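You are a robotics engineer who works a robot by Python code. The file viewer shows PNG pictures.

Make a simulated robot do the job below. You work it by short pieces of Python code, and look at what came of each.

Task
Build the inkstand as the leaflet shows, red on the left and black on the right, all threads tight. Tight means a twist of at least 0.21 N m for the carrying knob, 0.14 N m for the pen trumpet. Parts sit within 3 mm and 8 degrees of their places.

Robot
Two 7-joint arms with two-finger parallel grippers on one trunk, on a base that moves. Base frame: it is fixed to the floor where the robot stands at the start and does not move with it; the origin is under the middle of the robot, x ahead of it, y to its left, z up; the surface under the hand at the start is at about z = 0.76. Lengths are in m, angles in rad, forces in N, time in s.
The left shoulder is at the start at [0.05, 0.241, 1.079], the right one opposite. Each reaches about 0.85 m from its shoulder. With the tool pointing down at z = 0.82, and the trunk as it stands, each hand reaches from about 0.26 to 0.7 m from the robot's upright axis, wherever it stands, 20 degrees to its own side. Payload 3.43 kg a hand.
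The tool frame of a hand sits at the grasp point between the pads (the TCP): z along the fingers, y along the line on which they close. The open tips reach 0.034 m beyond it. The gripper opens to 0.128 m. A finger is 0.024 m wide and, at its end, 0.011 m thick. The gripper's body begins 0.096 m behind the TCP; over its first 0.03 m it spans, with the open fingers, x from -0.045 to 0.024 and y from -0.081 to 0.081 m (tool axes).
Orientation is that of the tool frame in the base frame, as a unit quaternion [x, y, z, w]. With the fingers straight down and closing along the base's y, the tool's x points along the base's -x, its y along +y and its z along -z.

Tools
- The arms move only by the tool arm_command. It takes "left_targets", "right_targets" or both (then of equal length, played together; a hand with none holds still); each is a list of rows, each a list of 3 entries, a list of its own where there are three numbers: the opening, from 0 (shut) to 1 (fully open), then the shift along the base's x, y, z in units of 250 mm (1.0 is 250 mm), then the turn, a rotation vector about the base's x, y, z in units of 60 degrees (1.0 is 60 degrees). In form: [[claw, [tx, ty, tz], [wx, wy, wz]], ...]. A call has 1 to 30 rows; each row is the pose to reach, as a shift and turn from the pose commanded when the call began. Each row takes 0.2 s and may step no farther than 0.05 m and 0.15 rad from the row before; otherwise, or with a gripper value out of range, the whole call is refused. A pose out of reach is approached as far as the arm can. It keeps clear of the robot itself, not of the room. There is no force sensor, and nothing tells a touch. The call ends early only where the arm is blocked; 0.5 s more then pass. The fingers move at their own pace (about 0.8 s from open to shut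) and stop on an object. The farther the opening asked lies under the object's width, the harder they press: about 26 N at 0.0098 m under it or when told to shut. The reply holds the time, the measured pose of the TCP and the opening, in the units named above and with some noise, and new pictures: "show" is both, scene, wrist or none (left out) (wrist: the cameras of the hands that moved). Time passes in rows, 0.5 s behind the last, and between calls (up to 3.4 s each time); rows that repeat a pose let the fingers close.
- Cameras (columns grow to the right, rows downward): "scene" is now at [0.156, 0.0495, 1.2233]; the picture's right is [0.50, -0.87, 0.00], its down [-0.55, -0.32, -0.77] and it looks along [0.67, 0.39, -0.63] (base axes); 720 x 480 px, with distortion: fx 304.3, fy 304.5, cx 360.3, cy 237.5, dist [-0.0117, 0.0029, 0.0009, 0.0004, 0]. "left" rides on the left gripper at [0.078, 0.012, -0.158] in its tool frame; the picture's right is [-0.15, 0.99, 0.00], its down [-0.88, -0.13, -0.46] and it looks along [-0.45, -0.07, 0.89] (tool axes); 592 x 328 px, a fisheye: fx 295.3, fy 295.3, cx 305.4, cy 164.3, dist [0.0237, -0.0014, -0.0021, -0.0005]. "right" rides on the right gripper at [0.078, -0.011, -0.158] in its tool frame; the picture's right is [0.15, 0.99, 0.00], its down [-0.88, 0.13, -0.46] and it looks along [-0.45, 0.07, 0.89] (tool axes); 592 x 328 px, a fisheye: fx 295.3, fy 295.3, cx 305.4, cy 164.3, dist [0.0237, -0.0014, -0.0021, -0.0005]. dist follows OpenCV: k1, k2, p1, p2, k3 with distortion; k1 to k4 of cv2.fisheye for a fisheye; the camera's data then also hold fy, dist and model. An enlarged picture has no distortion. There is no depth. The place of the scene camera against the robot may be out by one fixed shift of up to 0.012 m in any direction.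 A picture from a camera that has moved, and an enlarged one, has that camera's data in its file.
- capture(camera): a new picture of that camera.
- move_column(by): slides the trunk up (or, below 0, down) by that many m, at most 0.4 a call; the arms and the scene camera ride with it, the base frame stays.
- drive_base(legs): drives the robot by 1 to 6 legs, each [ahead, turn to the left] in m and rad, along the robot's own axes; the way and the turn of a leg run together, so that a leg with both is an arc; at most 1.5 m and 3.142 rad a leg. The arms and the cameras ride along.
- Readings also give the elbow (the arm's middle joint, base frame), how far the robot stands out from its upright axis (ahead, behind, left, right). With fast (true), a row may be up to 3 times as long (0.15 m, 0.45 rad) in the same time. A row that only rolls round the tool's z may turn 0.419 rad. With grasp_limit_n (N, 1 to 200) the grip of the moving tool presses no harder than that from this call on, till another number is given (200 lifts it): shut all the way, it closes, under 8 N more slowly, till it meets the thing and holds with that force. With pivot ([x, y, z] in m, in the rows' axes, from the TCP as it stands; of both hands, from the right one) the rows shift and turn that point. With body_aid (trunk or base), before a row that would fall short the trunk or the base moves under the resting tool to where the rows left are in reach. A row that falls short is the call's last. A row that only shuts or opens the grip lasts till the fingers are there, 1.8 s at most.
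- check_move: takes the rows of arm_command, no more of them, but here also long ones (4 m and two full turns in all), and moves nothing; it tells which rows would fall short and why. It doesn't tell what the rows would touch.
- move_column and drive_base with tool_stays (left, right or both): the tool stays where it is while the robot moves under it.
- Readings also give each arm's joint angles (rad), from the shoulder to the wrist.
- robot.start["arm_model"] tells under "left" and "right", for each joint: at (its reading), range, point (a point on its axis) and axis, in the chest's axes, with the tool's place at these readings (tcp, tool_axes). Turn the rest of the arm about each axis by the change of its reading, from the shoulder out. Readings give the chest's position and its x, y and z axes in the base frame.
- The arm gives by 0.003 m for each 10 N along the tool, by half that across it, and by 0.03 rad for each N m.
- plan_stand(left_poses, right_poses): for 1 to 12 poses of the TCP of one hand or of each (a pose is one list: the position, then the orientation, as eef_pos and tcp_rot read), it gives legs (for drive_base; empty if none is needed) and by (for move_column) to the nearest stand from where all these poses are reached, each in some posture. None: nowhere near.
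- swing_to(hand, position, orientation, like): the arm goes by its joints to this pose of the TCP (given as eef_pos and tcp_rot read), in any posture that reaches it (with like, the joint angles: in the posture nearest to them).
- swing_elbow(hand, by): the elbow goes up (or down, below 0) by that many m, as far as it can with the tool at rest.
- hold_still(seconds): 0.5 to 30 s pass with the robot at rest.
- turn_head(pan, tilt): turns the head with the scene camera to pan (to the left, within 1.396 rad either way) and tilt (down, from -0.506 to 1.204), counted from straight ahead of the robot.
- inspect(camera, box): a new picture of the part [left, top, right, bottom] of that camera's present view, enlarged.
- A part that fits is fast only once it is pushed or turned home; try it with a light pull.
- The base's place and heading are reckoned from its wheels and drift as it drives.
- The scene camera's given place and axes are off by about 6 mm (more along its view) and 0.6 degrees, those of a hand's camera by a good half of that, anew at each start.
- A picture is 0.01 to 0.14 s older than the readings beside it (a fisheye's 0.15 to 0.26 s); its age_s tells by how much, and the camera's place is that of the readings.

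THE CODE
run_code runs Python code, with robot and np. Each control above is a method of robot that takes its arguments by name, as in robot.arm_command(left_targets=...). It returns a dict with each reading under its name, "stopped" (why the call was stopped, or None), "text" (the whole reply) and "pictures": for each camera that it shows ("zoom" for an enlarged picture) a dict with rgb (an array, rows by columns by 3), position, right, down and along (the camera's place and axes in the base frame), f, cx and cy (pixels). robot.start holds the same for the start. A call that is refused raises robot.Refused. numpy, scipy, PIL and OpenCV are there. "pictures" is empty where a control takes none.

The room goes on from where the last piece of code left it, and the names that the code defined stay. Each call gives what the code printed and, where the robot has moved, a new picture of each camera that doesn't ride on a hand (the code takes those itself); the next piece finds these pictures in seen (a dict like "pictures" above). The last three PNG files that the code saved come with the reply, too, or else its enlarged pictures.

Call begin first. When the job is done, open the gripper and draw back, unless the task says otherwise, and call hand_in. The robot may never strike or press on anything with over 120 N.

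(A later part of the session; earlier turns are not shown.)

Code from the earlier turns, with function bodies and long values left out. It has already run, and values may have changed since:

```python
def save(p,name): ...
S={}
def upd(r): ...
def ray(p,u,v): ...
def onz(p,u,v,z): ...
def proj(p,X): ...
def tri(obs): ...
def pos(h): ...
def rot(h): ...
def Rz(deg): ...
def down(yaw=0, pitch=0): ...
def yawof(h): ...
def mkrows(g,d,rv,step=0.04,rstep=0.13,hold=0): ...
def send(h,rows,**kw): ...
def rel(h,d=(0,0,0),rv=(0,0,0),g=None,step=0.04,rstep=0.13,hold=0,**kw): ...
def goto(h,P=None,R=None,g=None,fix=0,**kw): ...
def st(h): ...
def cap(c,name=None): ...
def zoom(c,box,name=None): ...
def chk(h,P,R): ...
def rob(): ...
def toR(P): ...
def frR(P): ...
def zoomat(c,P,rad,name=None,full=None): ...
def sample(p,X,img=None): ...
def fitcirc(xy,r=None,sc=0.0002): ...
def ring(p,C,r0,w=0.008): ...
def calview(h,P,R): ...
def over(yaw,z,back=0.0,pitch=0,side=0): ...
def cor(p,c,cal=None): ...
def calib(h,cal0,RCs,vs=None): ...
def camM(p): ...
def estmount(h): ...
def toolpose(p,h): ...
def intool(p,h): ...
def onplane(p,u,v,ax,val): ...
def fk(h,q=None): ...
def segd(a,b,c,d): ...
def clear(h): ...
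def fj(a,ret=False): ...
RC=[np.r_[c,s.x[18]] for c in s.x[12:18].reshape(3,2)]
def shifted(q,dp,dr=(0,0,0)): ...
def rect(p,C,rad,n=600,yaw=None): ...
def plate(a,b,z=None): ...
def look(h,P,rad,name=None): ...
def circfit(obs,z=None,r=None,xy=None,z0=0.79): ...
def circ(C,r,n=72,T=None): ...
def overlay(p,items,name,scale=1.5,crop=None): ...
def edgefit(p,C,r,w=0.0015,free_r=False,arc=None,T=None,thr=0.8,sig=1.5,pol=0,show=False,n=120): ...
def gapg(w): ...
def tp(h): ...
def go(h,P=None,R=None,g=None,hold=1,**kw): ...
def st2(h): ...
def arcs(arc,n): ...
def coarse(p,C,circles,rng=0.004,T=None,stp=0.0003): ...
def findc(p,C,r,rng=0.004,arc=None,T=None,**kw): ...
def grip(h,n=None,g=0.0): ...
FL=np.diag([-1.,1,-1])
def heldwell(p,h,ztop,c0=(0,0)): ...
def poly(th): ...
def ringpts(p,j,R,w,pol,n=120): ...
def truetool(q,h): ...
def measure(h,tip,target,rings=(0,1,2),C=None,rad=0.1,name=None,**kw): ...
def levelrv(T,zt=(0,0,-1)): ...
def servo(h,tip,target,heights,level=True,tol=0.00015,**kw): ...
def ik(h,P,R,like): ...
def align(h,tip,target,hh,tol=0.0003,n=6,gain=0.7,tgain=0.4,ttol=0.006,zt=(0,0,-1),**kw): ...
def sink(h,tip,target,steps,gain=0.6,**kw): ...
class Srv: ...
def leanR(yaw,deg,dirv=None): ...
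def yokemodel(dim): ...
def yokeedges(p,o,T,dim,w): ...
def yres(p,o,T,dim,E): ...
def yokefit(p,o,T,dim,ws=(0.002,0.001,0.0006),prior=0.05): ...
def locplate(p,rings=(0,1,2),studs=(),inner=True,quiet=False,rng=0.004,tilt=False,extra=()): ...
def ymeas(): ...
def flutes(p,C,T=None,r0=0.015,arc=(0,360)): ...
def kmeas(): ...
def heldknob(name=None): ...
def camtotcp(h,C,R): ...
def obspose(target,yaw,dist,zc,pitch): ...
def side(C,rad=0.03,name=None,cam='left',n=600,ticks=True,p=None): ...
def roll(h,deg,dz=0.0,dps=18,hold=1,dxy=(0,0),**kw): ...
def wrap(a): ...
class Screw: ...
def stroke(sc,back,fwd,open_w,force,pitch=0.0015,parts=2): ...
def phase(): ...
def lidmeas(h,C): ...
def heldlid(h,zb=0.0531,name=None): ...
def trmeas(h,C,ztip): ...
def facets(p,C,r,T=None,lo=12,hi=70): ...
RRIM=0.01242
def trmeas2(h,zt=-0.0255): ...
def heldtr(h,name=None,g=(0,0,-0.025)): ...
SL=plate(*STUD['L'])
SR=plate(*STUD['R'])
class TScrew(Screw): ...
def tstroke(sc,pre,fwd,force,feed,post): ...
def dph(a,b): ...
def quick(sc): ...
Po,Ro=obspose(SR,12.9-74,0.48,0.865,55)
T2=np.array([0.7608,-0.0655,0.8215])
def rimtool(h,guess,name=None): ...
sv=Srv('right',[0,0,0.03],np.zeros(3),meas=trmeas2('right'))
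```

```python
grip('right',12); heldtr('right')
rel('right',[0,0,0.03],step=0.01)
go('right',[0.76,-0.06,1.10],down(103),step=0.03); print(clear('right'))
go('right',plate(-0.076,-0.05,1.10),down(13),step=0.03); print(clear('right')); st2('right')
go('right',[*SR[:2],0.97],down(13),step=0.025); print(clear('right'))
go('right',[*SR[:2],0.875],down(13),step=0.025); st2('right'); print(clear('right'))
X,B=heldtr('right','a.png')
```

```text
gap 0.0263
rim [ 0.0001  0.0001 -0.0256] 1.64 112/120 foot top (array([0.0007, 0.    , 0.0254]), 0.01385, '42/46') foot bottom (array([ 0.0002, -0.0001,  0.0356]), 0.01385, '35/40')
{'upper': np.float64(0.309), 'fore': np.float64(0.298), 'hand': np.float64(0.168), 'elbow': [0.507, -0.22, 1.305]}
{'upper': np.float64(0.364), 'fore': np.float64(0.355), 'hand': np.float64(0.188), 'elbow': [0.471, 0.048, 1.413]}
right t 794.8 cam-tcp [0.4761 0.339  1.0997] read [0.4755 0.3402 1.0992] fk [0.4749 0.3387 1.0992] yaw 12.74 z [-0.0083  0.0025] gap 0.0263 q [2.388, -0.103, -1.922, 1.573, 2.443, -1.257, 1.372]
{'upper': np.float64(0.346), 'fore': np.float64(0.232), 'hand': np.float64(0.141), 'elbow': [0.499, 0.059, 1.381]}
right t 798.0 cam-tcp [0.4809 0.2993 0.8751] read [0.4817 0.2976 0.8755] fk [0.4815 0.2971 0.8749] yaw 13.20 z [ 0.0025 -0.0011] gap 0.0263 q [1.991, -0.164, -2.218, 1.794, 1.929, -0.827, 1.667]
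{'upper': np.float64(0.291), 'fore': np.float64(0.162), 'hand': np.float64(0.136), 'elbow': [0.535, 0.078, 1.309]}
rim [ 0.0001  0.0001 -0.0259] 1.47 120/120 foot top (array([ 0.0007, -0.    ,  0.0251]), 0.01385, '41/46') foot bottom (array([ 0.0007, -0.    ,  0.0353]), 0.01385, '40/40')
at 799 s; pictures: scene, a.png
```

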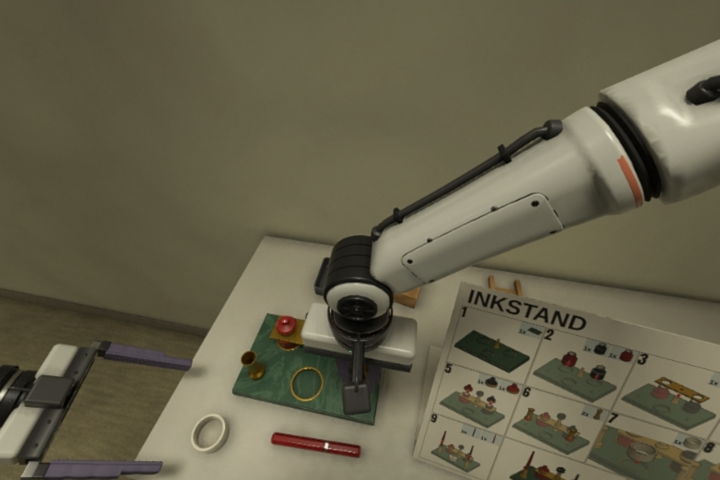

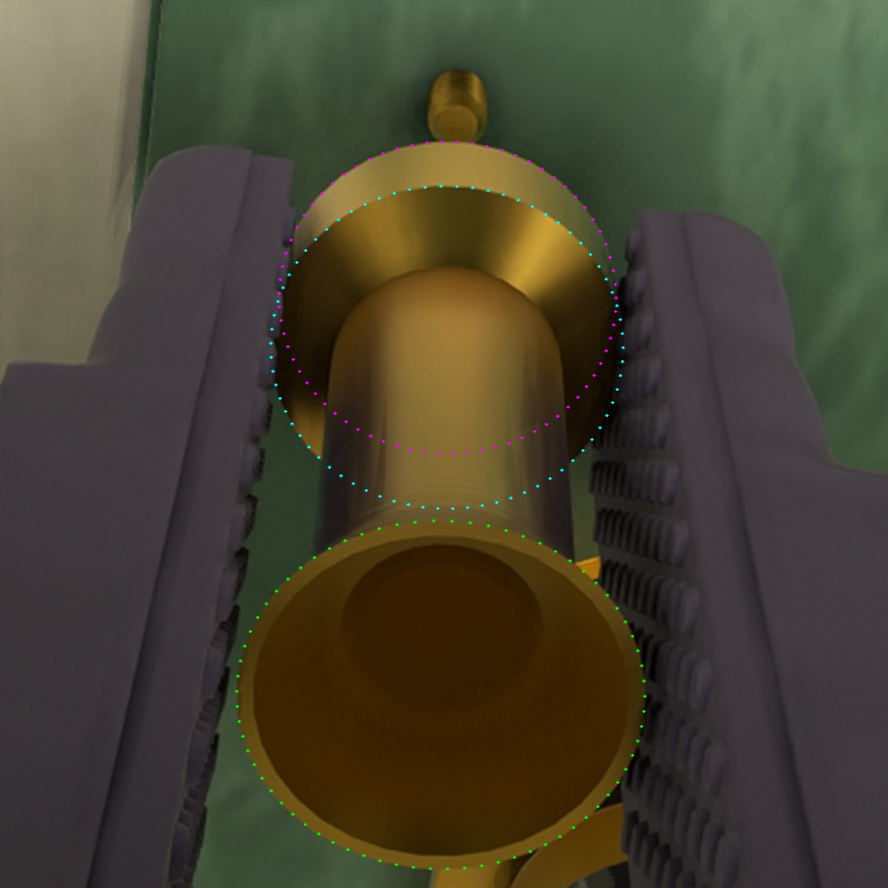

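```python
TT=np.array([0.0004,0.0,0.0361])
kwR=dict(C=plate(-0.076,-0.035,0.79),rad=0.085,rings=(0,),studs='')
sv=Srv('right',TT,SR,**kwR); sv.m(); sv.to(0.03); sv.kw['quiet']=True; sv.to(0.012); sv.to(0.005); sv.to(0.002); st2('right'); print(clear('right'))
side(SR,rad=0.025,name='a.png')
sv.hist=sv.hist[1:]
if np.linalg.norm(sv.ideal()[:2])<0.0007:
    c=sv.sink([0.002,0.002,0.0015,0.0015,0.0015,0.0015]); heldtr('right')
side(SR,rad=0.025,name='b.png');
```

```text
locplate shift [ 0.84 -0.66 -0.33] yaw -0.0 pts [(0, 120), (0, 120)] 0 mad 0.05
tip [0.4813 0.2984 0.8385] err(mm) [  0.5046   0.658  -47.1688] tool z [ 0.0022 -0.0012] yaw 13.22
locplate shift [ 1.02  0.94 -0.2 ] yaw -0.0 pts [(0, 120), (0, 120)] 0 mad 0.05
tip [0.4822 0.2989 0.821 ] err(mm) [ -0.3476   0.1804 -29.6623] tool z [ 0.0015 -0.0005] yaw 13.18
tip [0.4826 0.2995 0.8034] err(mm) [ -0.7984  -0.4757 -12.1234] tool z [ 0.0023 -0.0001] yaw 13.24
tip [0.4823 0.2996 0.7974] err(mm) [-0.4983 -0.5459 -6.048 ] tool z [ 0.003  -0.0026] yaw 13.22
tip [0.4824 0.2996 0.7951] err(mm) [-0.5754 -0.5453 -3.7579] tool z [ 0.003 -0.002] yaw 13.23
right t 804.1 cam-tcp [0.4816 0.2984 0.8312] read [0.4821 0.2985 0.8301] fk [0.4821 0.2994 0.8306] yaw 13.24 z [ 0.003 -0.002] gap 0.0263 q [1.805, -0.143, -2.21, 1.737, 1.731, -0.883, 1.735]
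{'upper': np.float64(0.239), 'fore': np.float64(0.13), 'hand': np.float64(0.137), 'elbow': [0.552, 0.076, 1.255]}
tip [0.4816 0.2991 0.7924] err(mm) [ 0.2936 -0.0721 -1.1013] tool z [ 0.0018 -0.0023] yaw 13.21
tip [0.4825 0.2995 0.7899] err(mm) [-0.6253 -0.4519  1.3731] tool z [ 0.0024 -0.0008] yaw 13.14
tip [0.4824 0.299  0.7876] err(mm) [-0.528   0.0508  3.7458] tool z [0.0012 0.0003] yaw 13.15
tip [0.4822 0.2993 0.7862] err(mm) [-0.3678 -0.2356  5.0885] tool z [0.0034 0.0009] yaw 13.20
tip [0.4822 0.2993 0.7862] err(mm) [-0.3653 -0.2482  5.1257] tool z [0.0036 0.0007] yaw 13.19
contact
rim [ 0.0005 -0.0001 -0.0256] 0.6 115/120 foot top (array([ 0.0009, -0.    ,  0.0254]), 0.01385, '43/46') foot bottom (array([ 0.0008, -0.    ,  0.0356]), 0.01385, '40/40')
at 811 s; pictures: scene, a.png, b.png
```

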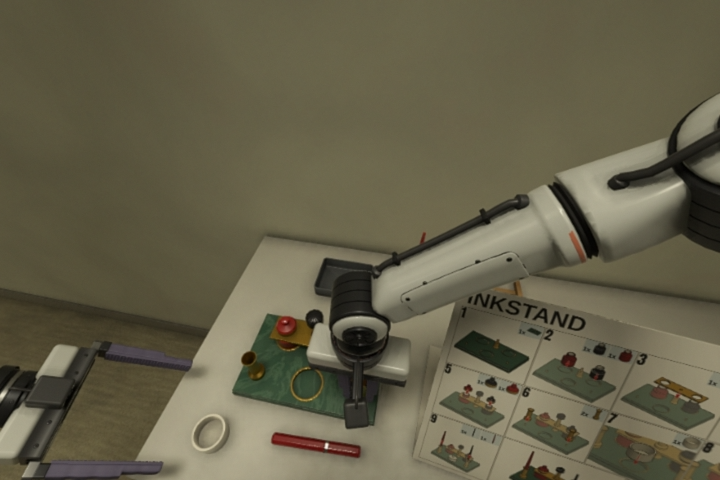

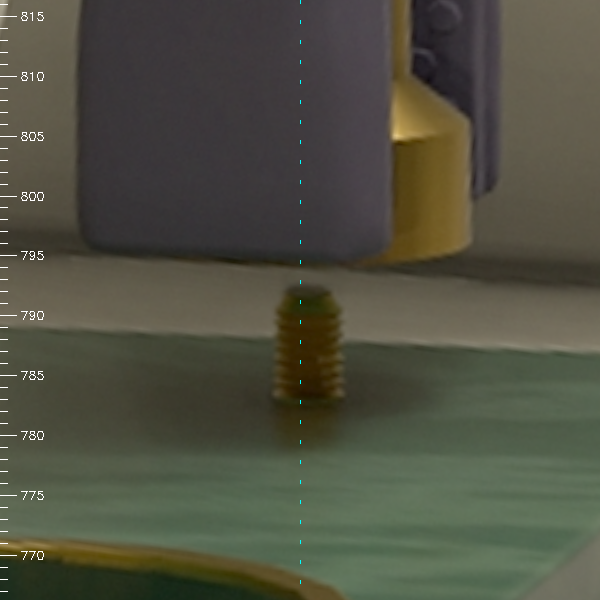

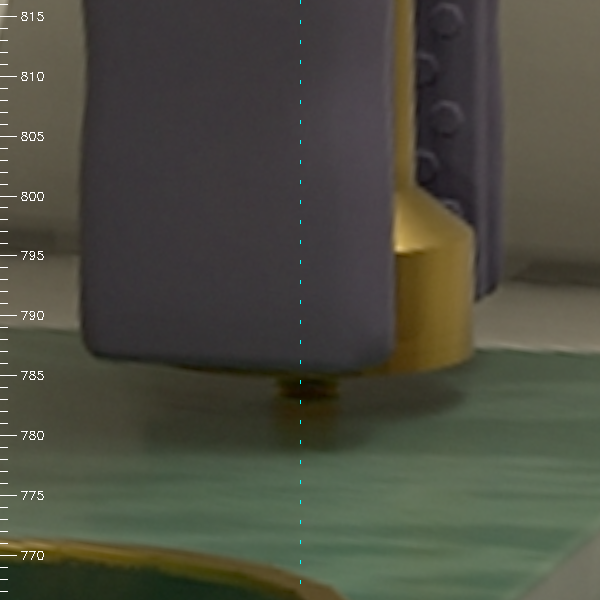

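```python
kwR['studs']=''
sc=TScrew('right',TT,SR,13.2,**kwR); sc.full()
sc.turn(-63,-0.0002); print(clear('right'))
rel('right',g=gapg(0.037),hold=1); sc.turn(0,0.0014,meas=False); sc.turn(63,0,meas=False); sc.full()
def rstroke(n,feed=0.00033):
    sc.turn(57,0,meas=False)
    for i in range(n):
        grip('right',10); sc.turn(-120,-feed,meas=False)
        rel('right',g=gapg(0.037),hold=1); sc.turn(120 if i<n-1 else 63,0,meas=False)
    return sc.full()
rstroke(3); print(clear('right'))
side(SR,rad=0.025,name='b.png');
```

```text
turned 0 tip z 0.7862 zc 0.0 xy [0.4 0.2] lag vis -0.01 raw 0.00 tilt [0.004 0.001] gap 0.0265 q7 1.745 ([(0, 120), (0, 120)], 0) [-0.9  1.6 -0.7]
    rim in tool [ 0.0005 -0.0001 -0.0256] rim z 0.8480 rim xy [0.1 0.1] facet phase 0.6 115/120
turned 63 tip z 0.7862 zc -0.2 xy [ 0.3 -0.1] lag vis -0.36 raw -0.32 tilt [ 0.001 -0.004] gap 0.0265 q7 2.854 ([(0, 120), (0, 120)], 0) [1.1 0.3 0.4]
{'upper': np.float64(0.217), 'fore': np.float64(0.121), 'hand': np.float64(0.137), 'elbow': [0.56, 0.069, 1.234]}
turned 63 tip z 0.7866 zc 1.2 xy [-0.2  0.1] lag vis -0.20 raw -0.22 tilt [0.004 0.   ] gap 0.0375 q7 1.765 ([(0, 120), (0, 120)], 0) [0.3 1.8 1.2]
    rim in tool [-0.0004  0.0001 -0.0252] rim z 0.8479 rim xy [0.3 0.3] facet phase 4.9 119/120
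gap 0.0277
gap 0.0275
gap 0.0261
turned 423 tip z 0.7850 zc 0.2 xy [ 0.6 -0.2] lag vis -0.25 raw -0.26 tilt [0.001 0.002] gap 0.0376 q7 1.758 ([(0, 120), (0, 120)], 0) [-0.2  0.7  0.7]
    rim in tool [ 0.0008  0.0006 -0.0258] rim z 0.8470 rim xy [0.  0.2] facet phase 5.11 119/120
{'upper': np.float64(0.209), 'fore': np.float64(0.117), 'hand': np.float64(0.136), 'elbow': [0.561, 0.063, 1.226]}
at 848 s; pictures: scene, b.png
```

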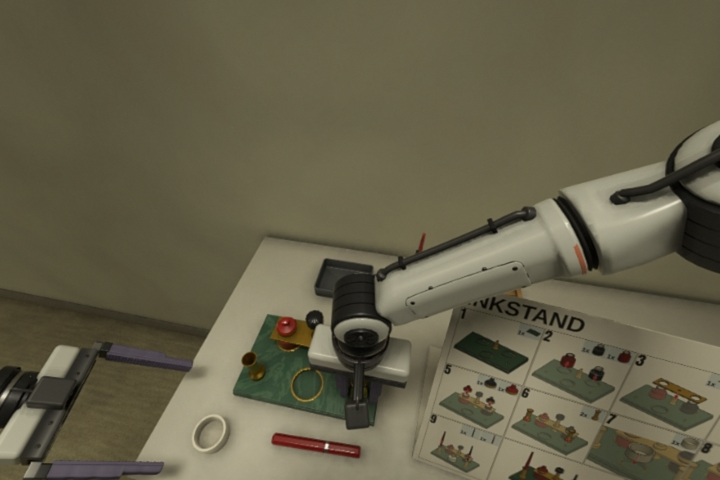

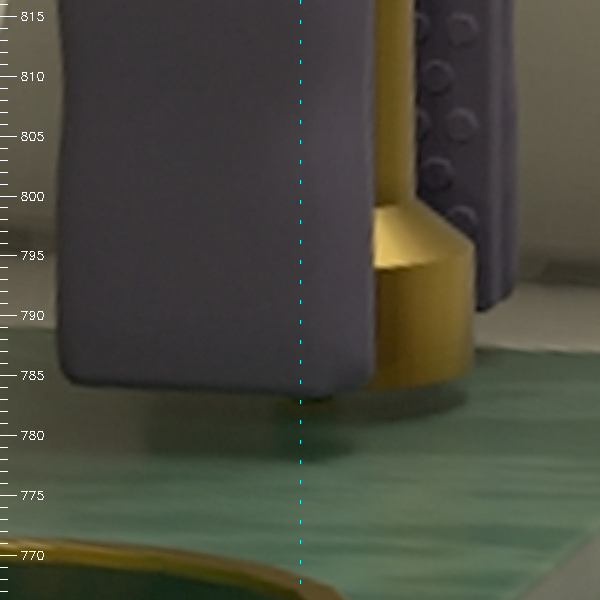

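```python
rstroke(4,0.00028); rstroke(3,0.00028); print(clear('right'))
side(SR,rad=0.025,name='b.png');
```

```text
gap 0.0275
gap 0.0275
gap 0.0264
gap 0.0274
turned 903 tip z 0.7846 zc -0.9 xy [ 0.2 -0. ] lag vis -0.44 raw -0.45 tilt [0.001 0.004] gap 0.0375 q7 1.761 ([(0, 120), (0, 120)], 0) [-0.2  0.8  0.6]
    rim in tool [ 0.0003  0.0005 -0.0248] rim z 0.8455 rim xy [0.1 0.2] facet phase -1.22 120/120
gap 0.0278
gap 0.0264
gap 0.0274
turned 1263 tip z 0.7829 zc -1.7 xy [ 0.3 -0. ] lag vis -0.12 raw -0.12 tilt [0.001 0.003] gap 0.0369 q7 1.756 ([(0, 120), (0, 120)], 0) [0.7 0.  0.6]
    rim in tool [ 0.0005  0.0005 -0.0255] rim z 0.8445 rim xy [0.  0.2] facet phase 3.28 120/120
{'upper': np.float64(0.205), 'fore': np.float64(0.115), 'hand': np.float64(0.135), 'elbow': [0.563, 0.06, 1.222]}
at 916 s; pictures: scene, b.png
```

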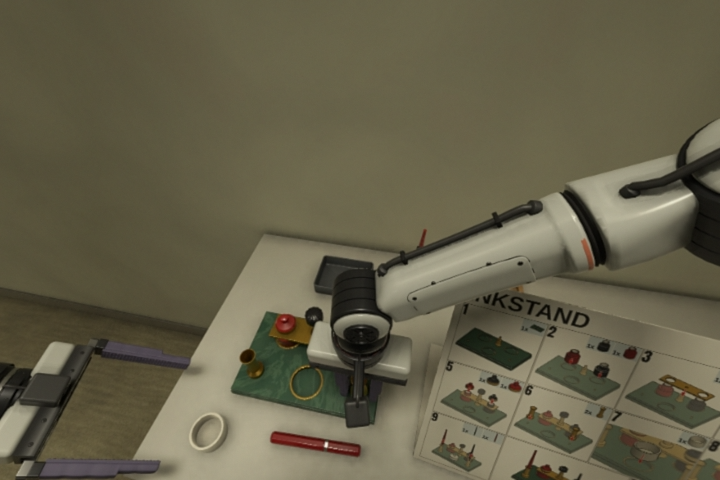

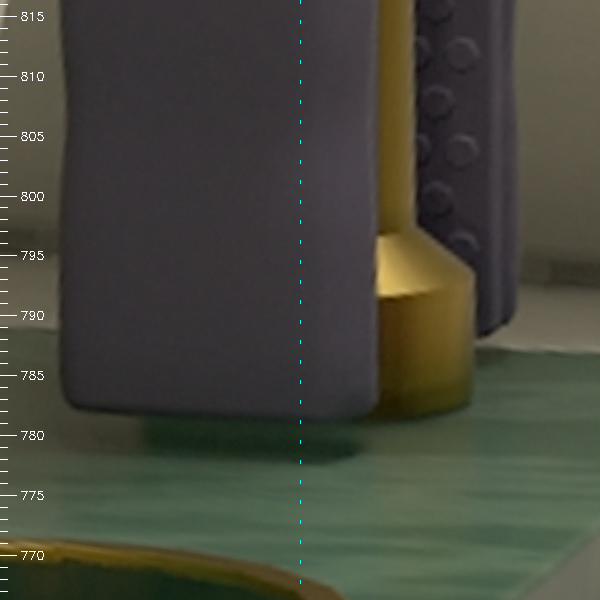

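```python
sc.turn(57,0,meas=False)
for k in range(2):
    grip('right',10); quick(sc); n=0
    for i in range(6):
        sc.turn(-20,0,meas=False); d=quick(sc); n+=abs(d)>1.2
    rel('right',g=gapg(0.037),hold=1); quick(sc); sc.turn(120,0,meas=False)
    if n>=3: break
```

```text
gap 0.0276
turned 1263 dphase -0.84 lag 0.01 rim [ -1.    0.1 -24.8] gap 0.0276 q7 0.754
turned 1283 dphase -0.05 lag -0.23 rim [ -0.9  -0.  -24.9] gap 0.0276 q7 1.107
turned 1303 dphase 0.20 lag -0.26 rim [ -0.6  -0.  -25. ] gap 0.0276 q7 1.457
turned 1323 dphase 0.39 lag -0.17 rim [ -1.    0.2 -24.8] gap 0.0276 q7 1.812
turned 1343 dphase 0.07 lag -0.13 rim [ -0.4  -0.  -25. ] gap 0.0276 q7 2.149
turned 1363 dphase 0.78 lag -0.12 rim [ -0.5   0.2 -24.8] gap 0.0276 q7 2.505
turned 1383 dphase 0.34 lag -0.22 rim [ -0.4  -0.2 -24.9] gap 0.0276 q7 2.845
turned 1383 dphase 0.13 lag -0.13 rim [  0.7  -0.6 -24.6] gap 0.0365 q7 2.857
gap 0.0274
turned 1383 dphase 3.55 lag -0.24 rim [  0.2   0.2 -25. ] gap 0.0274 q7 0.754
turned 1403 dphase 0.21 lag -0.38 rim [  0.1   0.2 -24.9] gap 0.0274 q7 1.108
turned 1423 dphase -0.21 lag -0.17 rim [  0.2   0.  -25.1] gap 0.0274 q7 1.457
turned 1443 dphase -0.90 lag -0.22 rim [  1.3  -0.1 -25. ] gap 0.0277 q7 1.799
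turned 1463 dphase -2.87 lag -0.24 rim [  0.4  -0.2 -24.1] gap 0.0267 q7 2.149
turned 1483 dphase -3.82 lag -0.13 rim [  1.6  -0.2 -24.8] gap 0.0274 q7 2.496
turned 1503 dphase -2.82 lag -0.09 rim [  0.5  -0.2 -24.9] gap 0.0268 q7 2.843
turned 1503 dphase 0.19 lag -0.08 rim [  0.4  -1.1 -24.8] gap 0.0367 q7 2.841
at 951 s; pictures: scene, 2208_zoom.png, 2213_zoom.png, 2218_zoom.png
```

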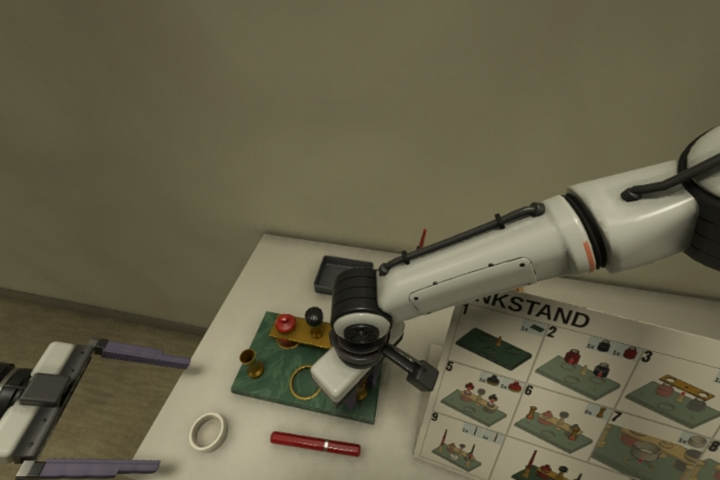

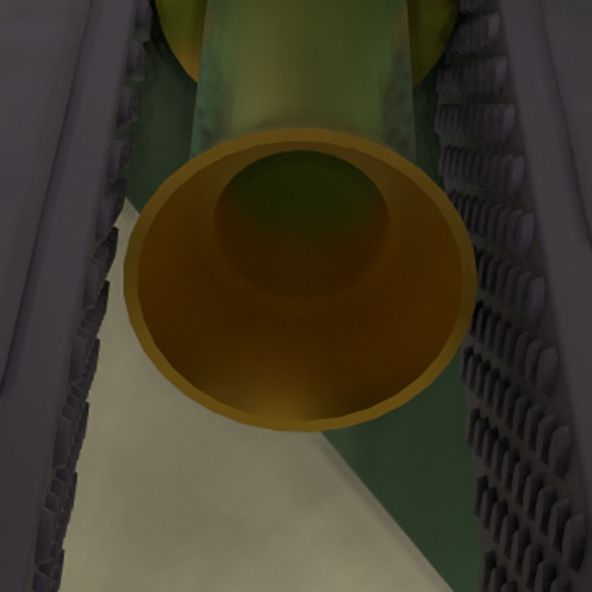

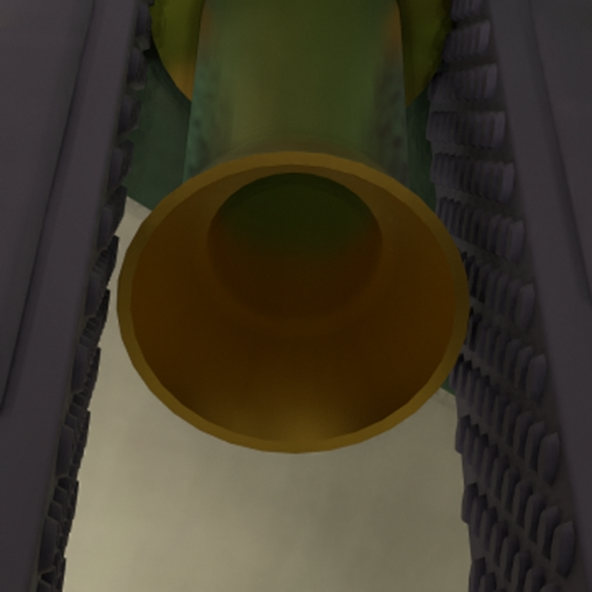

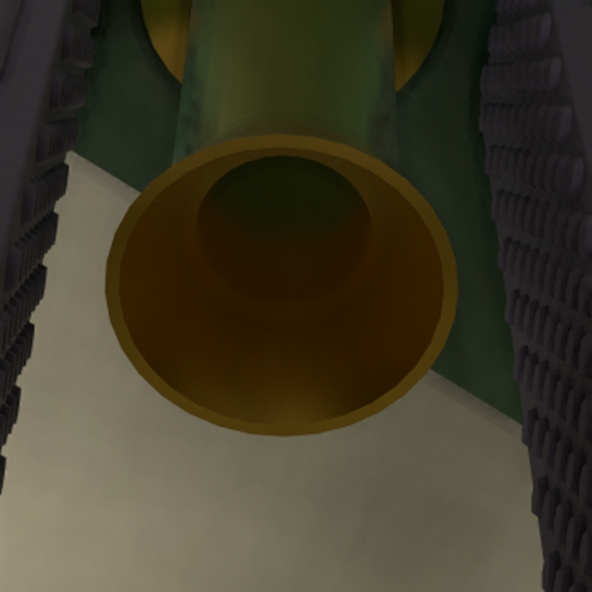

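```python
sc.turn(-8,0,meas=False); quick(sc)
grip('right',20); quick(sc); tot=0
for i in range(20):
    sc.turn(-4,0,meas=False); d=quick(sc); tot+=4-(d if d>-3 else d+11.25)
print('trumpet turned',tot)
sc.m(); rel('right',g=gapg(0.037),hold=1); sc.m(); quick(sc)
```

```text
turned 1503 dphase 0.96 lag -0.41 rim [ -0.3   0.7 -24.1] gap 0.0367 q7 0.902
gap 0.0263
turned 1503 dphase -0.05 lag -0.31 rim [ -0.1   0.2 -24.3] gap 0.0263 q7 0.897
turned 1507 dphase -0.11 lag -0.08 rim [ -0.1   0.2 -24.3] gap 0.0263 q7 0.963
turned 1511 dphase 0.22 lag 0.17 rim [ -0.2   0.2 -24.3] gap 0.0263 q7 1.03
turned 1515 dphase 0.16 lag 0.10 rim [ -0.3   0.2 -24.2] gap 0.0263 q7 1.103
turned 1519 dphase 2.71 lag 0.22 rim [ -0.1   0.2 -24.3] gap 0.0266 q7 1.166
turned 1523 dphase 3.76 lag 0.33 rim [  0.7   0.4 -24.3] gap 0.0266 q7 1.232
turned 1527 dphase 4.39 lag 0.38 rim [  0.3   0.1 -24.4] gap 0.0274 q7 1.304
turned 1531 dphase 3.86 lag 0.17 rim [  0.2   0.1 -24. ] gap 0.0273 q7 1.389
turned 1535 dphase 4.33 lag -0.04 rim [  0.5   0.1 -24.3] gap 0.0273 q7 1.456
turned 1539 dphase 3.93 lag -0.01 rim [  0.5   0.1 -24.3] gap 0.0271 q7 1.525
turned 1543 dphase 3.94 lag 0.15 rim [  0.2   0.2 -24.3] gap 0.0269 q7 1.593
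turned 1547 dphase 4.64 lag -0.59 rim [  0.4   0.1 -24.5] gap 0.0267 q7 1.669
turned 1551 dphase 3.07 lag 0.30 rim [  0.1   0.2 -24.4] gap 0.0264 q7 1.724
turned 1555 dphase 4.14 lag 0.02 rim [  0.6   0.2 -24.7] gap 0.0268 q7 1.798
turned 1559 dphase 4.23 lag 0.08 rim [  0.4   0.1 -24.5] gap 0.0269 q7 1.869
turned 1563 dphase 3.42 lag 0.54 rim [  0.4   0.2 -24.5] gap 0.0273 q7 1.932
turned 1567 dphase 4.36 lag 0.29 rim [  1.1   0.2 -24.7] gap 0.0275 q7 2.004
turned 1571 dphase 4.15 lag -0.09 rim [  1.2   0.1 -24.5] gap 0.0275 q7 2.079
turned 1575 dphase 4.05 lag 0.16 rim [  1.1   0.1 -24.5] gap 0.027 q7 2.147
turned 1579 dphase 4.21 lag -0.36 rim [  0.7   0.2 -24.5] gap 0.0268 q7 2.231
turned 1583 dphase 4.00 lag -0.09 rim [  0.3   0.2 -24.5] gap 0.0263 q7 2.299
trumpet turned 12.539999999999997
turned 1583 tip z 0.7834 zc -1.7 xy [0.3 0.2] lag vis -0.13 raw -0.09 tilt [0.003 0.003] gap 0.0263 q7 2.299 ([(0, 120), (0, 120)], 0) [-0.8  1.5 -0.1]
turned 1583 tip z 0.7834 zc -1.7 xy [0.4 0.2] lag vis -0.12 raw -0.10 tilt [0.003 0.003] gap 0.0364 q7 2.299 ([(0, 120), (0, 120)], 0) [-0.7  1.5 -0.1]
turned 1583 dphase 0.02 lag -0.09 rim [  0.3   0.2 -24.5] gap 0.0364 q7 2.299
at 977 s; pictures: scene, 2333_zoom.png, 2337_zoom.png, 2341_zoom.png
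```

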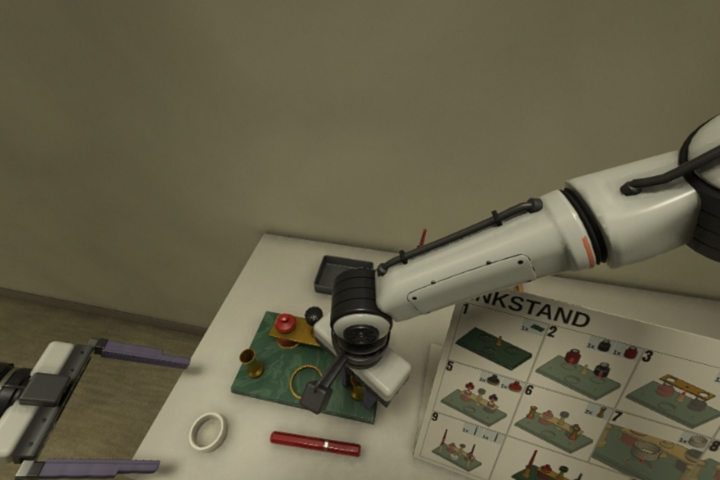

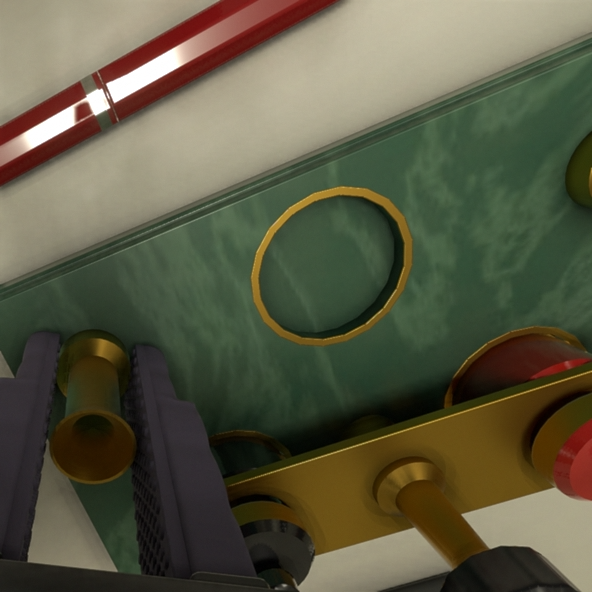

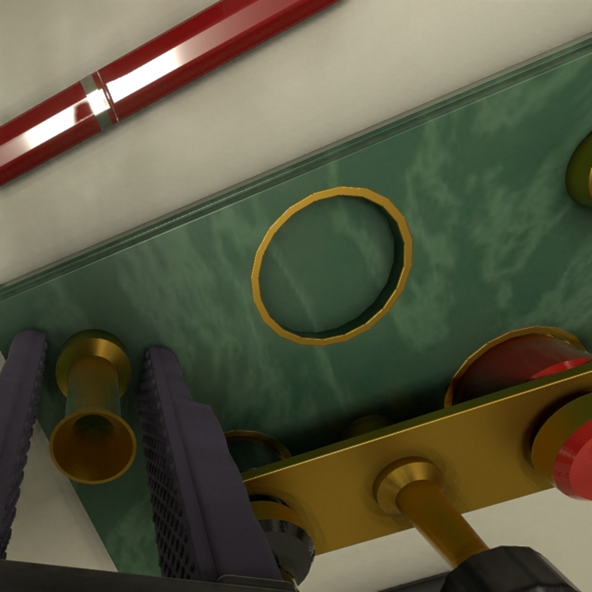

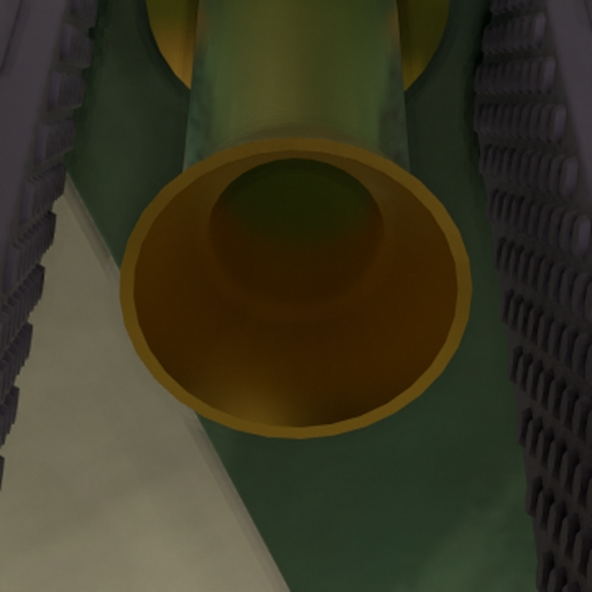

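```python
rel('right',[0,0,0.10],step=0.02)
side(SR,rad=0.025,name='a.png');
go('right',plate(-0.076,-0.07,1.10),down(13),step=0.03,g=gapg(0.05))
go('right',[0.70,0.0,1.11],down(103),step=0.03); print(clear('right'))
go('left',Po+[0,0,0.10],Ro,step=0.03)
CP=np.array([0.3293,0.4926,0.78])
go('left',[0.34,0.56,0.93],down(-77,15),step=0.03); st2('left')
c1=look('left',CP,0.045,'b.png')
chk('left',[*CP[:2],0.88],down(-77))
print(ik('left',np.array([*CP[:2],0.805]),down(-77),np.array(S['left_joint angles'])))
```

```text
{'upper': np.float64(0.26), 'fore': np.float64(0.26), 'hand': np.float64(0.129), 'elbow': [0.52, -0.225, 1.256]}
left t 987.1 cam-tcp [0.3412 0.5595 0.9326] read [0.3398 0.5598 0.9306] fk [0.3384 0.5585 0.9322] yaw -76.58 z [ 0.0598 -0.2534] gap 0.1274 q [1.218, 1.855, -1.389, 2.421, 1.747, -1.253, -1.035]
left hand would fall short: row 1 (row 1: joint 4 at its end (1 is at the shoulder); short by 0.059 m and 0.192 rad; the last pose is in reach with the trunk moved by -0.25 m; with body_aid the robot looks for a place from which the rows are in reach)
(array([ 0.91 ,  1.361, -1.614,  2.507,  0.916, -1.294, -0.32 ]), array([0.167, 0.728, 1.135]), np.float64(0.0))
at 988 s; pictures: scene, a.png, b.png
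```

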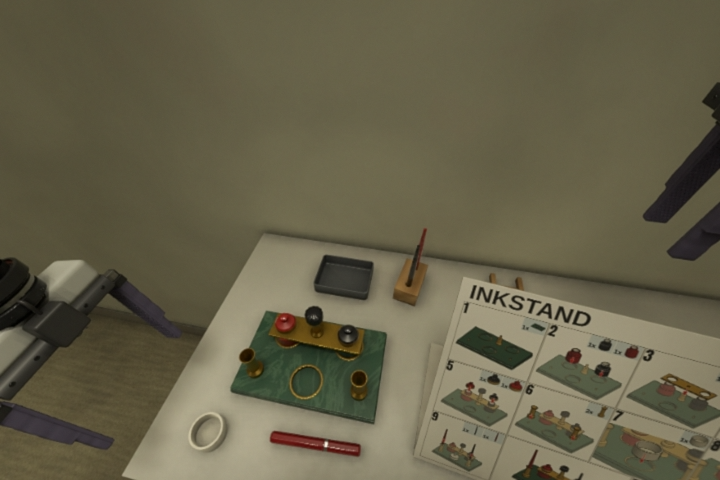

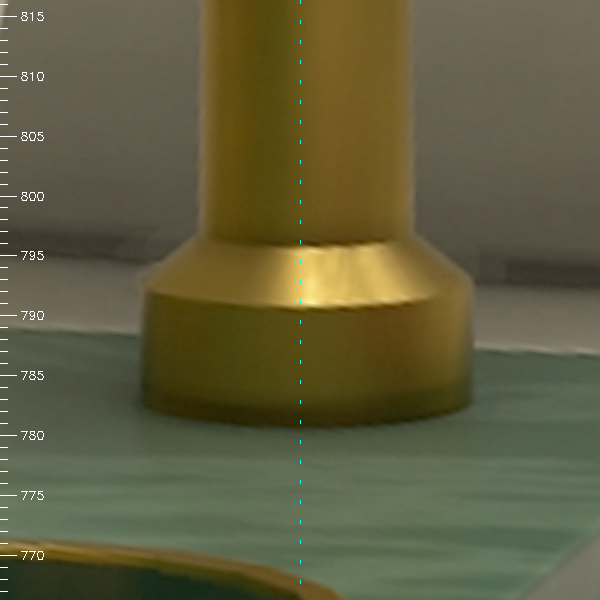

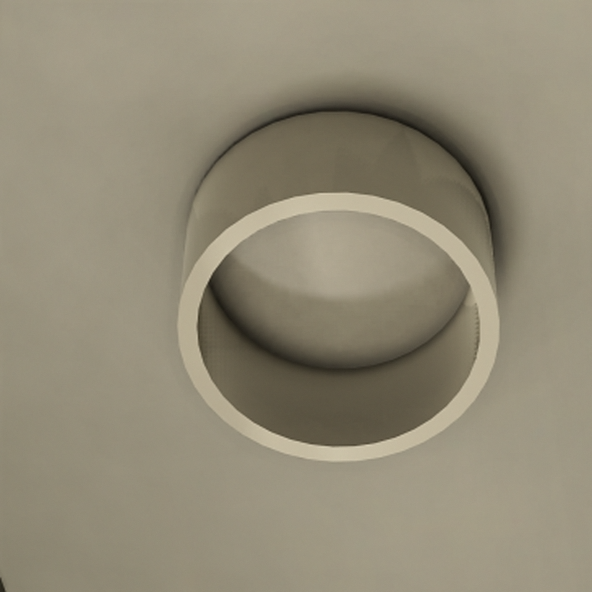

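```python
r=upd(robot.drive_base(legs=[[-0.07,0]])); print(S['robot x, y, heading'])
go('left',plate(-0.10,0.10,0.97),down(13),step=0.03)
go('left',plate(-0.07,0.0,0.97),down(13),step=0.03); st2('left')
vv=[]
for P,R in ((plate(-0.07,0.0,0.96),down(13)),(plate(-0.08,0.01,0.95),down(-30)),(plate(-0.10,0.0,0.95),down(13,12))):
    go('left',P,R,step=0.03); p=look('left',plate(-0.06,0,0.81),0.125); q=locplate(p,rings=(0,),rng=0.008); vv.append(q)
    for n_,C in (('L',SL),('R',SR)):
        o=findc(q,[*C[:2],0.844],RRIM,free_r=True); print(n_,o,(o[0]-C)[:2]*1000)
save(vv[0],'a.png')
```

```text
[0.1028, 0.1583, 0.219]
left t 994.1 cam-tcp [0.4659 0.3901 0.9692] read [0.4653 0.3904 0.9693] fk [0.4657 0.3889 0.9685] yaw 13.36 z [ 0.0039 -0.0034] gap 0.1274 q [1.433, 0.688, -1.332, 1.997, 1.532, -1.749, 1.306]
locplate shift [-0.73 -0.21 -0.33] yaw -0.0 pts [(0, 120), (0, 120)] 0 mad 0.05
L (array([0.441 , 0.4776, 0.844 ]), 0.01243, '117/120') [ 0.1091 -0.0561]
R (array([0.4811, 0.2993, 0.844 ]), 0.01187, '88/120') [-0.7231  0.2304]
locplate shift [-1.44  0.33 -1.09] yaw 0.0 pts [(0, 120), (0, 120)] 0 mad 0.051
L (array([0.4408, 0.4776, 0.844 ]), 0.01243, '120/120') [-0.1195 -0.0335]
R (array([0.4818, 0.2989, 0.844 ]), 0.01241, '117/120') [-0.0172 -0.0834]
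locplate shift [ 0.54 -0.29  0.64] yaw 0.01 pts [(0, 120), (0, 120)] 0 mad 0.052
L (array([0.441 , 0.4777, 0.844 ]), 0.01241, '108/120') [0.1116 0.0614]
R (array([0.482 , 0.2989, 0.844 ]), 0.01239, '111/120') [ 0.1295 -0.0896]
at 999 s; pictures: scene, a.png
```

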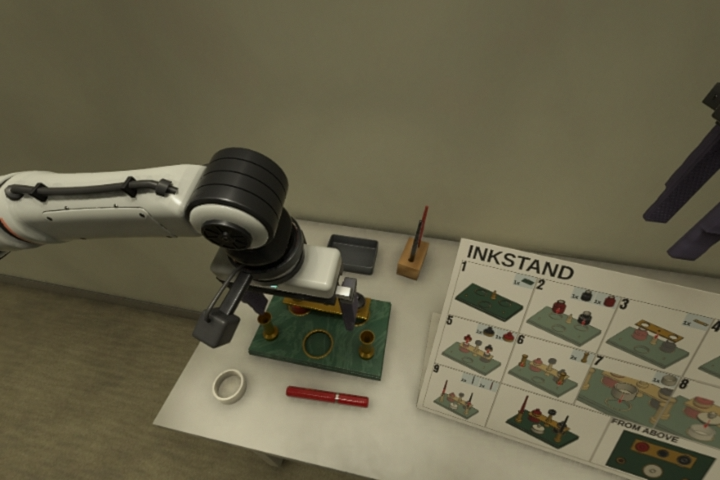

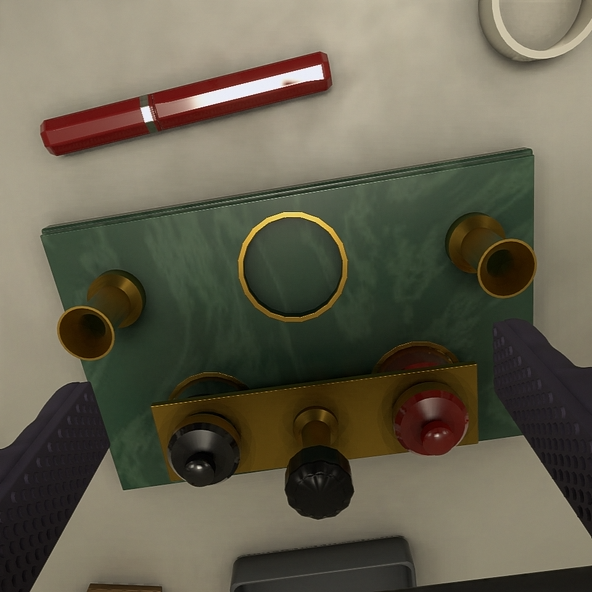

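```python
go('left',[*CP[:2],0.95],down(13),step=0.03,g=gapg(0.068))
go('left',[*CP[:2],0.865],down(13),step=0.02); st2('left')
c2=look('left',CP,0.045,'a.png')
cc=onz(c2,296,310,0.782)
a2=findc(c2,CP+[0,0,0.002],0.025,rng=0.008,free_r=True); a1=findc(c1,np.r_[a2[0][:2],0.782],0.025,rng=0.006,free_r=True); print(a1,a2)
print(tri([(c1,*proj(c1,a1[0])[0]),(c2,*proj(c2,a2[0])[0])]))
print(findc(c2,a2[0],0.022,rng=0.001,free_r=True))
print(circfit([(c1,[(340,111)])],r=a1[1],xy=a1[0],z0=0.76))
overlay(c2,[circ(a2[0],a2[1]),circ([*a2[0][:2],0.759],a2[1])],'a.png');
```

```text
left t 1002.8 cam-tcp [0.3312 0.4931 0.8631] read [0.3324 0.4928 0.8635] fk [0.3311 0.4934 0.8633] yaw 13.22 z [-0.0035 -0.0002] gap 0.068 q [1.066, 1.285, -1.401, 2.393, 1.246, -1.463, 1.126]
(array([0.3357, 0.4887, 0.782 ]), 0.02508, '120/120') (array([0.3366, 0.4904, 0.782 ]), 0.02523, '102/120')
(array([0.3356, 0.4904, 0.7846]), [0.0001, 0.0001])
(array([0.3366, 0.4904, 0.782 ]), 0.02218, '94/120')
(array([0.3357, 0.4887, 0.7575, 0.0251]), 0.0)
at 1003 s; pictures: scene, a.png
```

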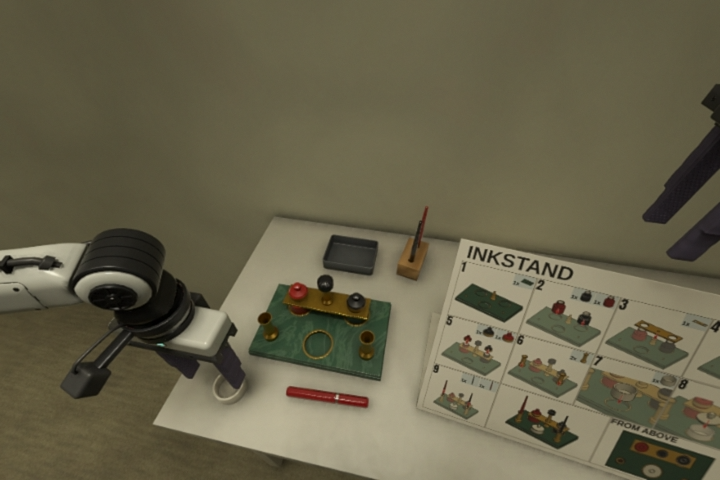

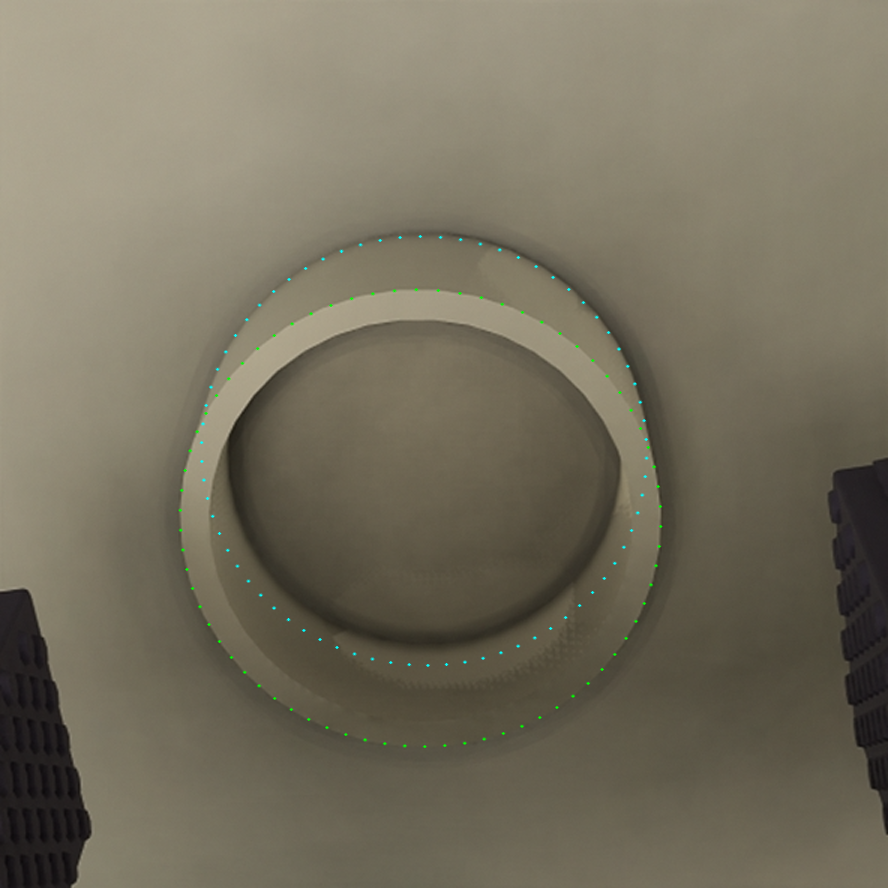

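```python
def cuptool(h,guess,name=None):
    o,T=tp(h); p=look(h,o+T@(np.array(guess)+[0,0,0.008]),0.04); q=intool(p,h); best=None
    for dz in (0,-0.003,0.003):
        c=coarse(q,np.array(guess)+[0,0,dz],[(0,0.025,(110,250)),(0,0.022,None)],0.005,FL)
        a=edgefit(q,c,0.022,w=0.0008,free_r=True,T=FL,thr=0.25)
        if a is None: continue
        n=int(a[2].split('/')[0])
        if best is None or n>best[0]: best=(n,a)
        if n>95: break
    n,a=best
    b=edgefit(q,a[0],a[1]*25/22,w=0.0005,free_r=True,T=FL,thr=0.25)
    if n<70: raise RuntimeError('poor %s'%(a,))
    X=q['position']+(a[0]-q['position'])*0.022/a[1]; X2=q['position']+(b[0]-q['position'])*0.025/b[1]
    print('   inner',a,X,'outer',b,X2)
    if name: overlay(q,[circ(X,0.022),circ(X,0.025),circ(X+[0,0,0.025],0.025)],name)
    return X,toolpose(p,h)[1],p
def cupmeas():
    o,T=tp('left'); X,T,p=cuptool('left',T.T@(CP-o)); e=T@(X-[0,0,0.0205]); print('err',(e*1000).round(2),T[:2,2]); return e,T,p
CP=np.array([0.3358,0.4903,0.784])
sv=Srv('left',[0,0,0.025],np.zeros(3),meas=cupmeas); sv.m(); sv.to(0.03); sv.to(0.012); sv.to(0.0); st2('left')
X,T,p=cuptool('left',[0,0,0.0205],'a.png')
```

```text
inner (array([-0.0038, -0.004 ,  0.0794]), 0.02198, '115/120') [-0.0039 -0.004   0.0796] outer (array([-0.0038, -0.004 ,  0.0794]), 0.02499, '112/120') [-0.0039 -0.004   0.0795]
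err [  4.6   -3.01 -59.14] [-0.0025  0.0002]
   inner (array([-0.    , -0.0004,  0.0503]), 0.02192, '114/120') [-0.0003 -0.0004  0.0511] outer (array([-0.    , -0.0004,  0.0503]), 0.02492, '116/120') [-0.0003 -0.0004  0.051 ]
err [  0.3   -0.4  -30.59] [-0.0031 -0.0018]
   inner (array([-0.0003,  0.0002,  0.0323]), 0.02198, '113/120') [-0.0004  0.0002  0.0324] outer (array([-0.0004,  0.0002,  0.0323]), 0.02499, '112/120') [-0.0004  0.0002  0.0323]
err [  0.33   0.28 -11.93] [-0.0033 -0.0004]
   inner (array([ 0.0002, -0.0003,  0.0204]), 0.022, '118/120') [ 0.0002 -0.0003  0.0204] outer (array([ 0.0002, -0.0003,  0.0204]), 0.02501, '116/120') [ 0.0002 -0.0003  0.0203]
err [-0.12 -0.36  0.13] [-0.0035 -0.0002]
left t 1008.0 cam-tcp [0.3359 0.4899 0.8043] read [0.3371 0.4905 0.8037] fk [0.3363 0.4904 0.805 ] yaw 13.31 z [-0.0035 -0.0002] gap 0.068 q [0.974, 1.213, -1.51, 2.286, 1.08, -1.34, 1.136]
   inner (array([ 0.0001, -0.0003,  0.0205]), 0.02201, '116/120') [ 0.0001 -0.0003  0.0204] outer (array([ 0.0001, -0.0003,  0.0205]), 0.02504, '114/120') [ 0.0002 -0.0003  0.0202]
at 1009 s; pictures: scene, a.png
```

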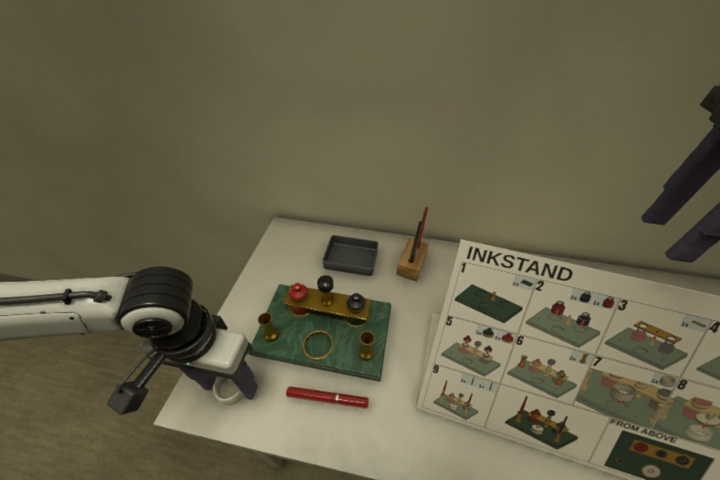

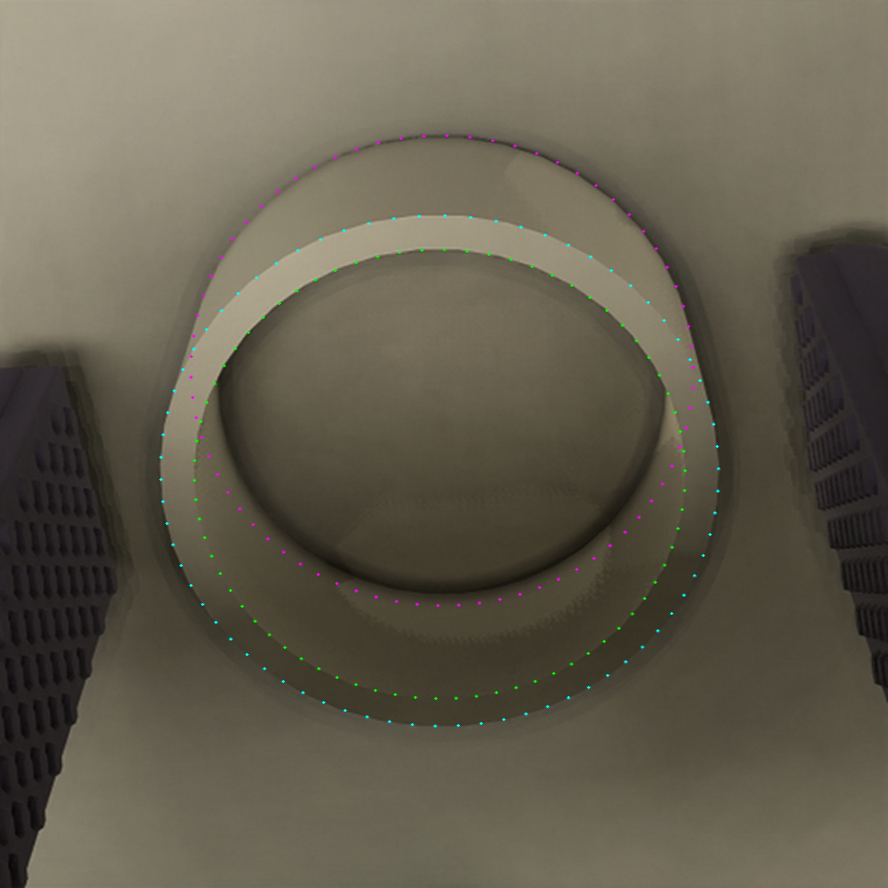

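```python
grip('left',12)
rel('left',[0,0,0.03],step=0.01); go('left',[0.35,0.47,0.915],down(13),step=0.025)
go('left',[*RC[0][:2],0.915],down(13),step=0.025); st2('left')
X,T,p=cuptool('left',[0,0,0.0205]); q=intool(p,'left')
b=edgefit(q,X+[0,0,0.025],0.025,w=0.001,arc=(115,245),T=FL); print(b)
EXT=[(np.r_[SL[:2],0.844],RRIM),(np.r_[SR[:2],0.844],RRIM)]
kwC=dict(C=plate(-0.076,0,0.81),rad=0.125,rings=(0,),extra=EXT)
sv=Srv('left',X+[0,0,0.025],RC[0],**kwC); sv.m(); sv.to(0.04); sv.to(0.015); sv.to(0.006); sv.to(0.002); st2('left')
save(sv.q,'a.png'); zz=zoomat('left',RC[0]+[0,0,0.01],0.04,'b.png'); zs=zoomat('scene',RC[0]+[0,0,0.01],0.05,'c.png')
```

```text
gap 0.0492
left t 1014.7 cam-tcp [0.4628 0.3901 0.9154] read [0.4609 0.3897 0.9148] fk [0.4618 0.3897 0.915 ] yaw 12.72 z [ 0.0059 -0.0035] gap 0.0492 q [1.272, 0.7, -1.353, 2.011, 1.37, -1.681, 1.278]
   inner (array([ 0.    , -0.0002,  0.0205]), 0.02203, '108/120') [ 0.0002 -0.0002  0.0202] outer (array([ 0.    , -0.0002,  0.0205]), 0.02504, '113/120') [ 0.0002 -0.0002  0.0202]
(array([-0.    , -0.0001,  0.0452]), 0.025, '43/43')
locplate shift [-1.39 -0.07 -0.14] yaw 0.05 pts [(0, 75), (0, 75)] 2 mad 0.047
tip [0.4614 0.39   0.8701] err(mm) [ -0.0466  -1.6345 -87.6614] tool z [ 0.0059 -0.0035] yaw 12.77
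locplate shift [-0.44 -0.57  0.03] yaw 0.28 pts [(0, 65), (0, 63)] 2 mad 0.049
tip [0.4618 0.3874 0.8222] err(mm) [ -0.4872   0.964  -39.8116] tool z [0.0048 0.0036] yaw 12.96
locplate shift [-2.88 -1.19  0.03] yaw -0.05 pts [(0, 58), (0, 56)] 2 mad 0.029
tip [0.4624 0.3886 0.7977] err(mm) [ -1.0711  -0.3266 -15.2993] tool z [0.0009 0.0007] yaw 12.67
locplate shift [-0.57  0.46  0.69] yaw 0.0 pts [(0, 51), (0, 49)] 2 mad 0.018
tip [0.4609 0.3878 0.7889] err(mm) [ 0.3834  0.4786 -6.4847] tool z [-0.0047 -0.0002] yaw 12.70
locplate shift [-0.25  0.07  1.71] yaw 0.01 pts [(0, 51), (0, 49)] 2 mad 0.042
tip [0.4612 0.3879 0.7849] err(mm) [ 0.1287  0.4561 -2.484 ] tool z [-0.005  -0.0003] yaw 12.72
left t 1020.8 cam-tcp [0.4618 0.388  0.8284] read [0.4609 0.3871 0.8288] fk [0.4615 0.3877 0.8288] yaw 12.71 z [-0.005  -0.0003] gap 0.0492 q [1.147, 0.677, -1.468, 1.927, 1.21, -1.534, 1.243]
at 1021 s; pictures: scene, a.png, b.png, c.png
```

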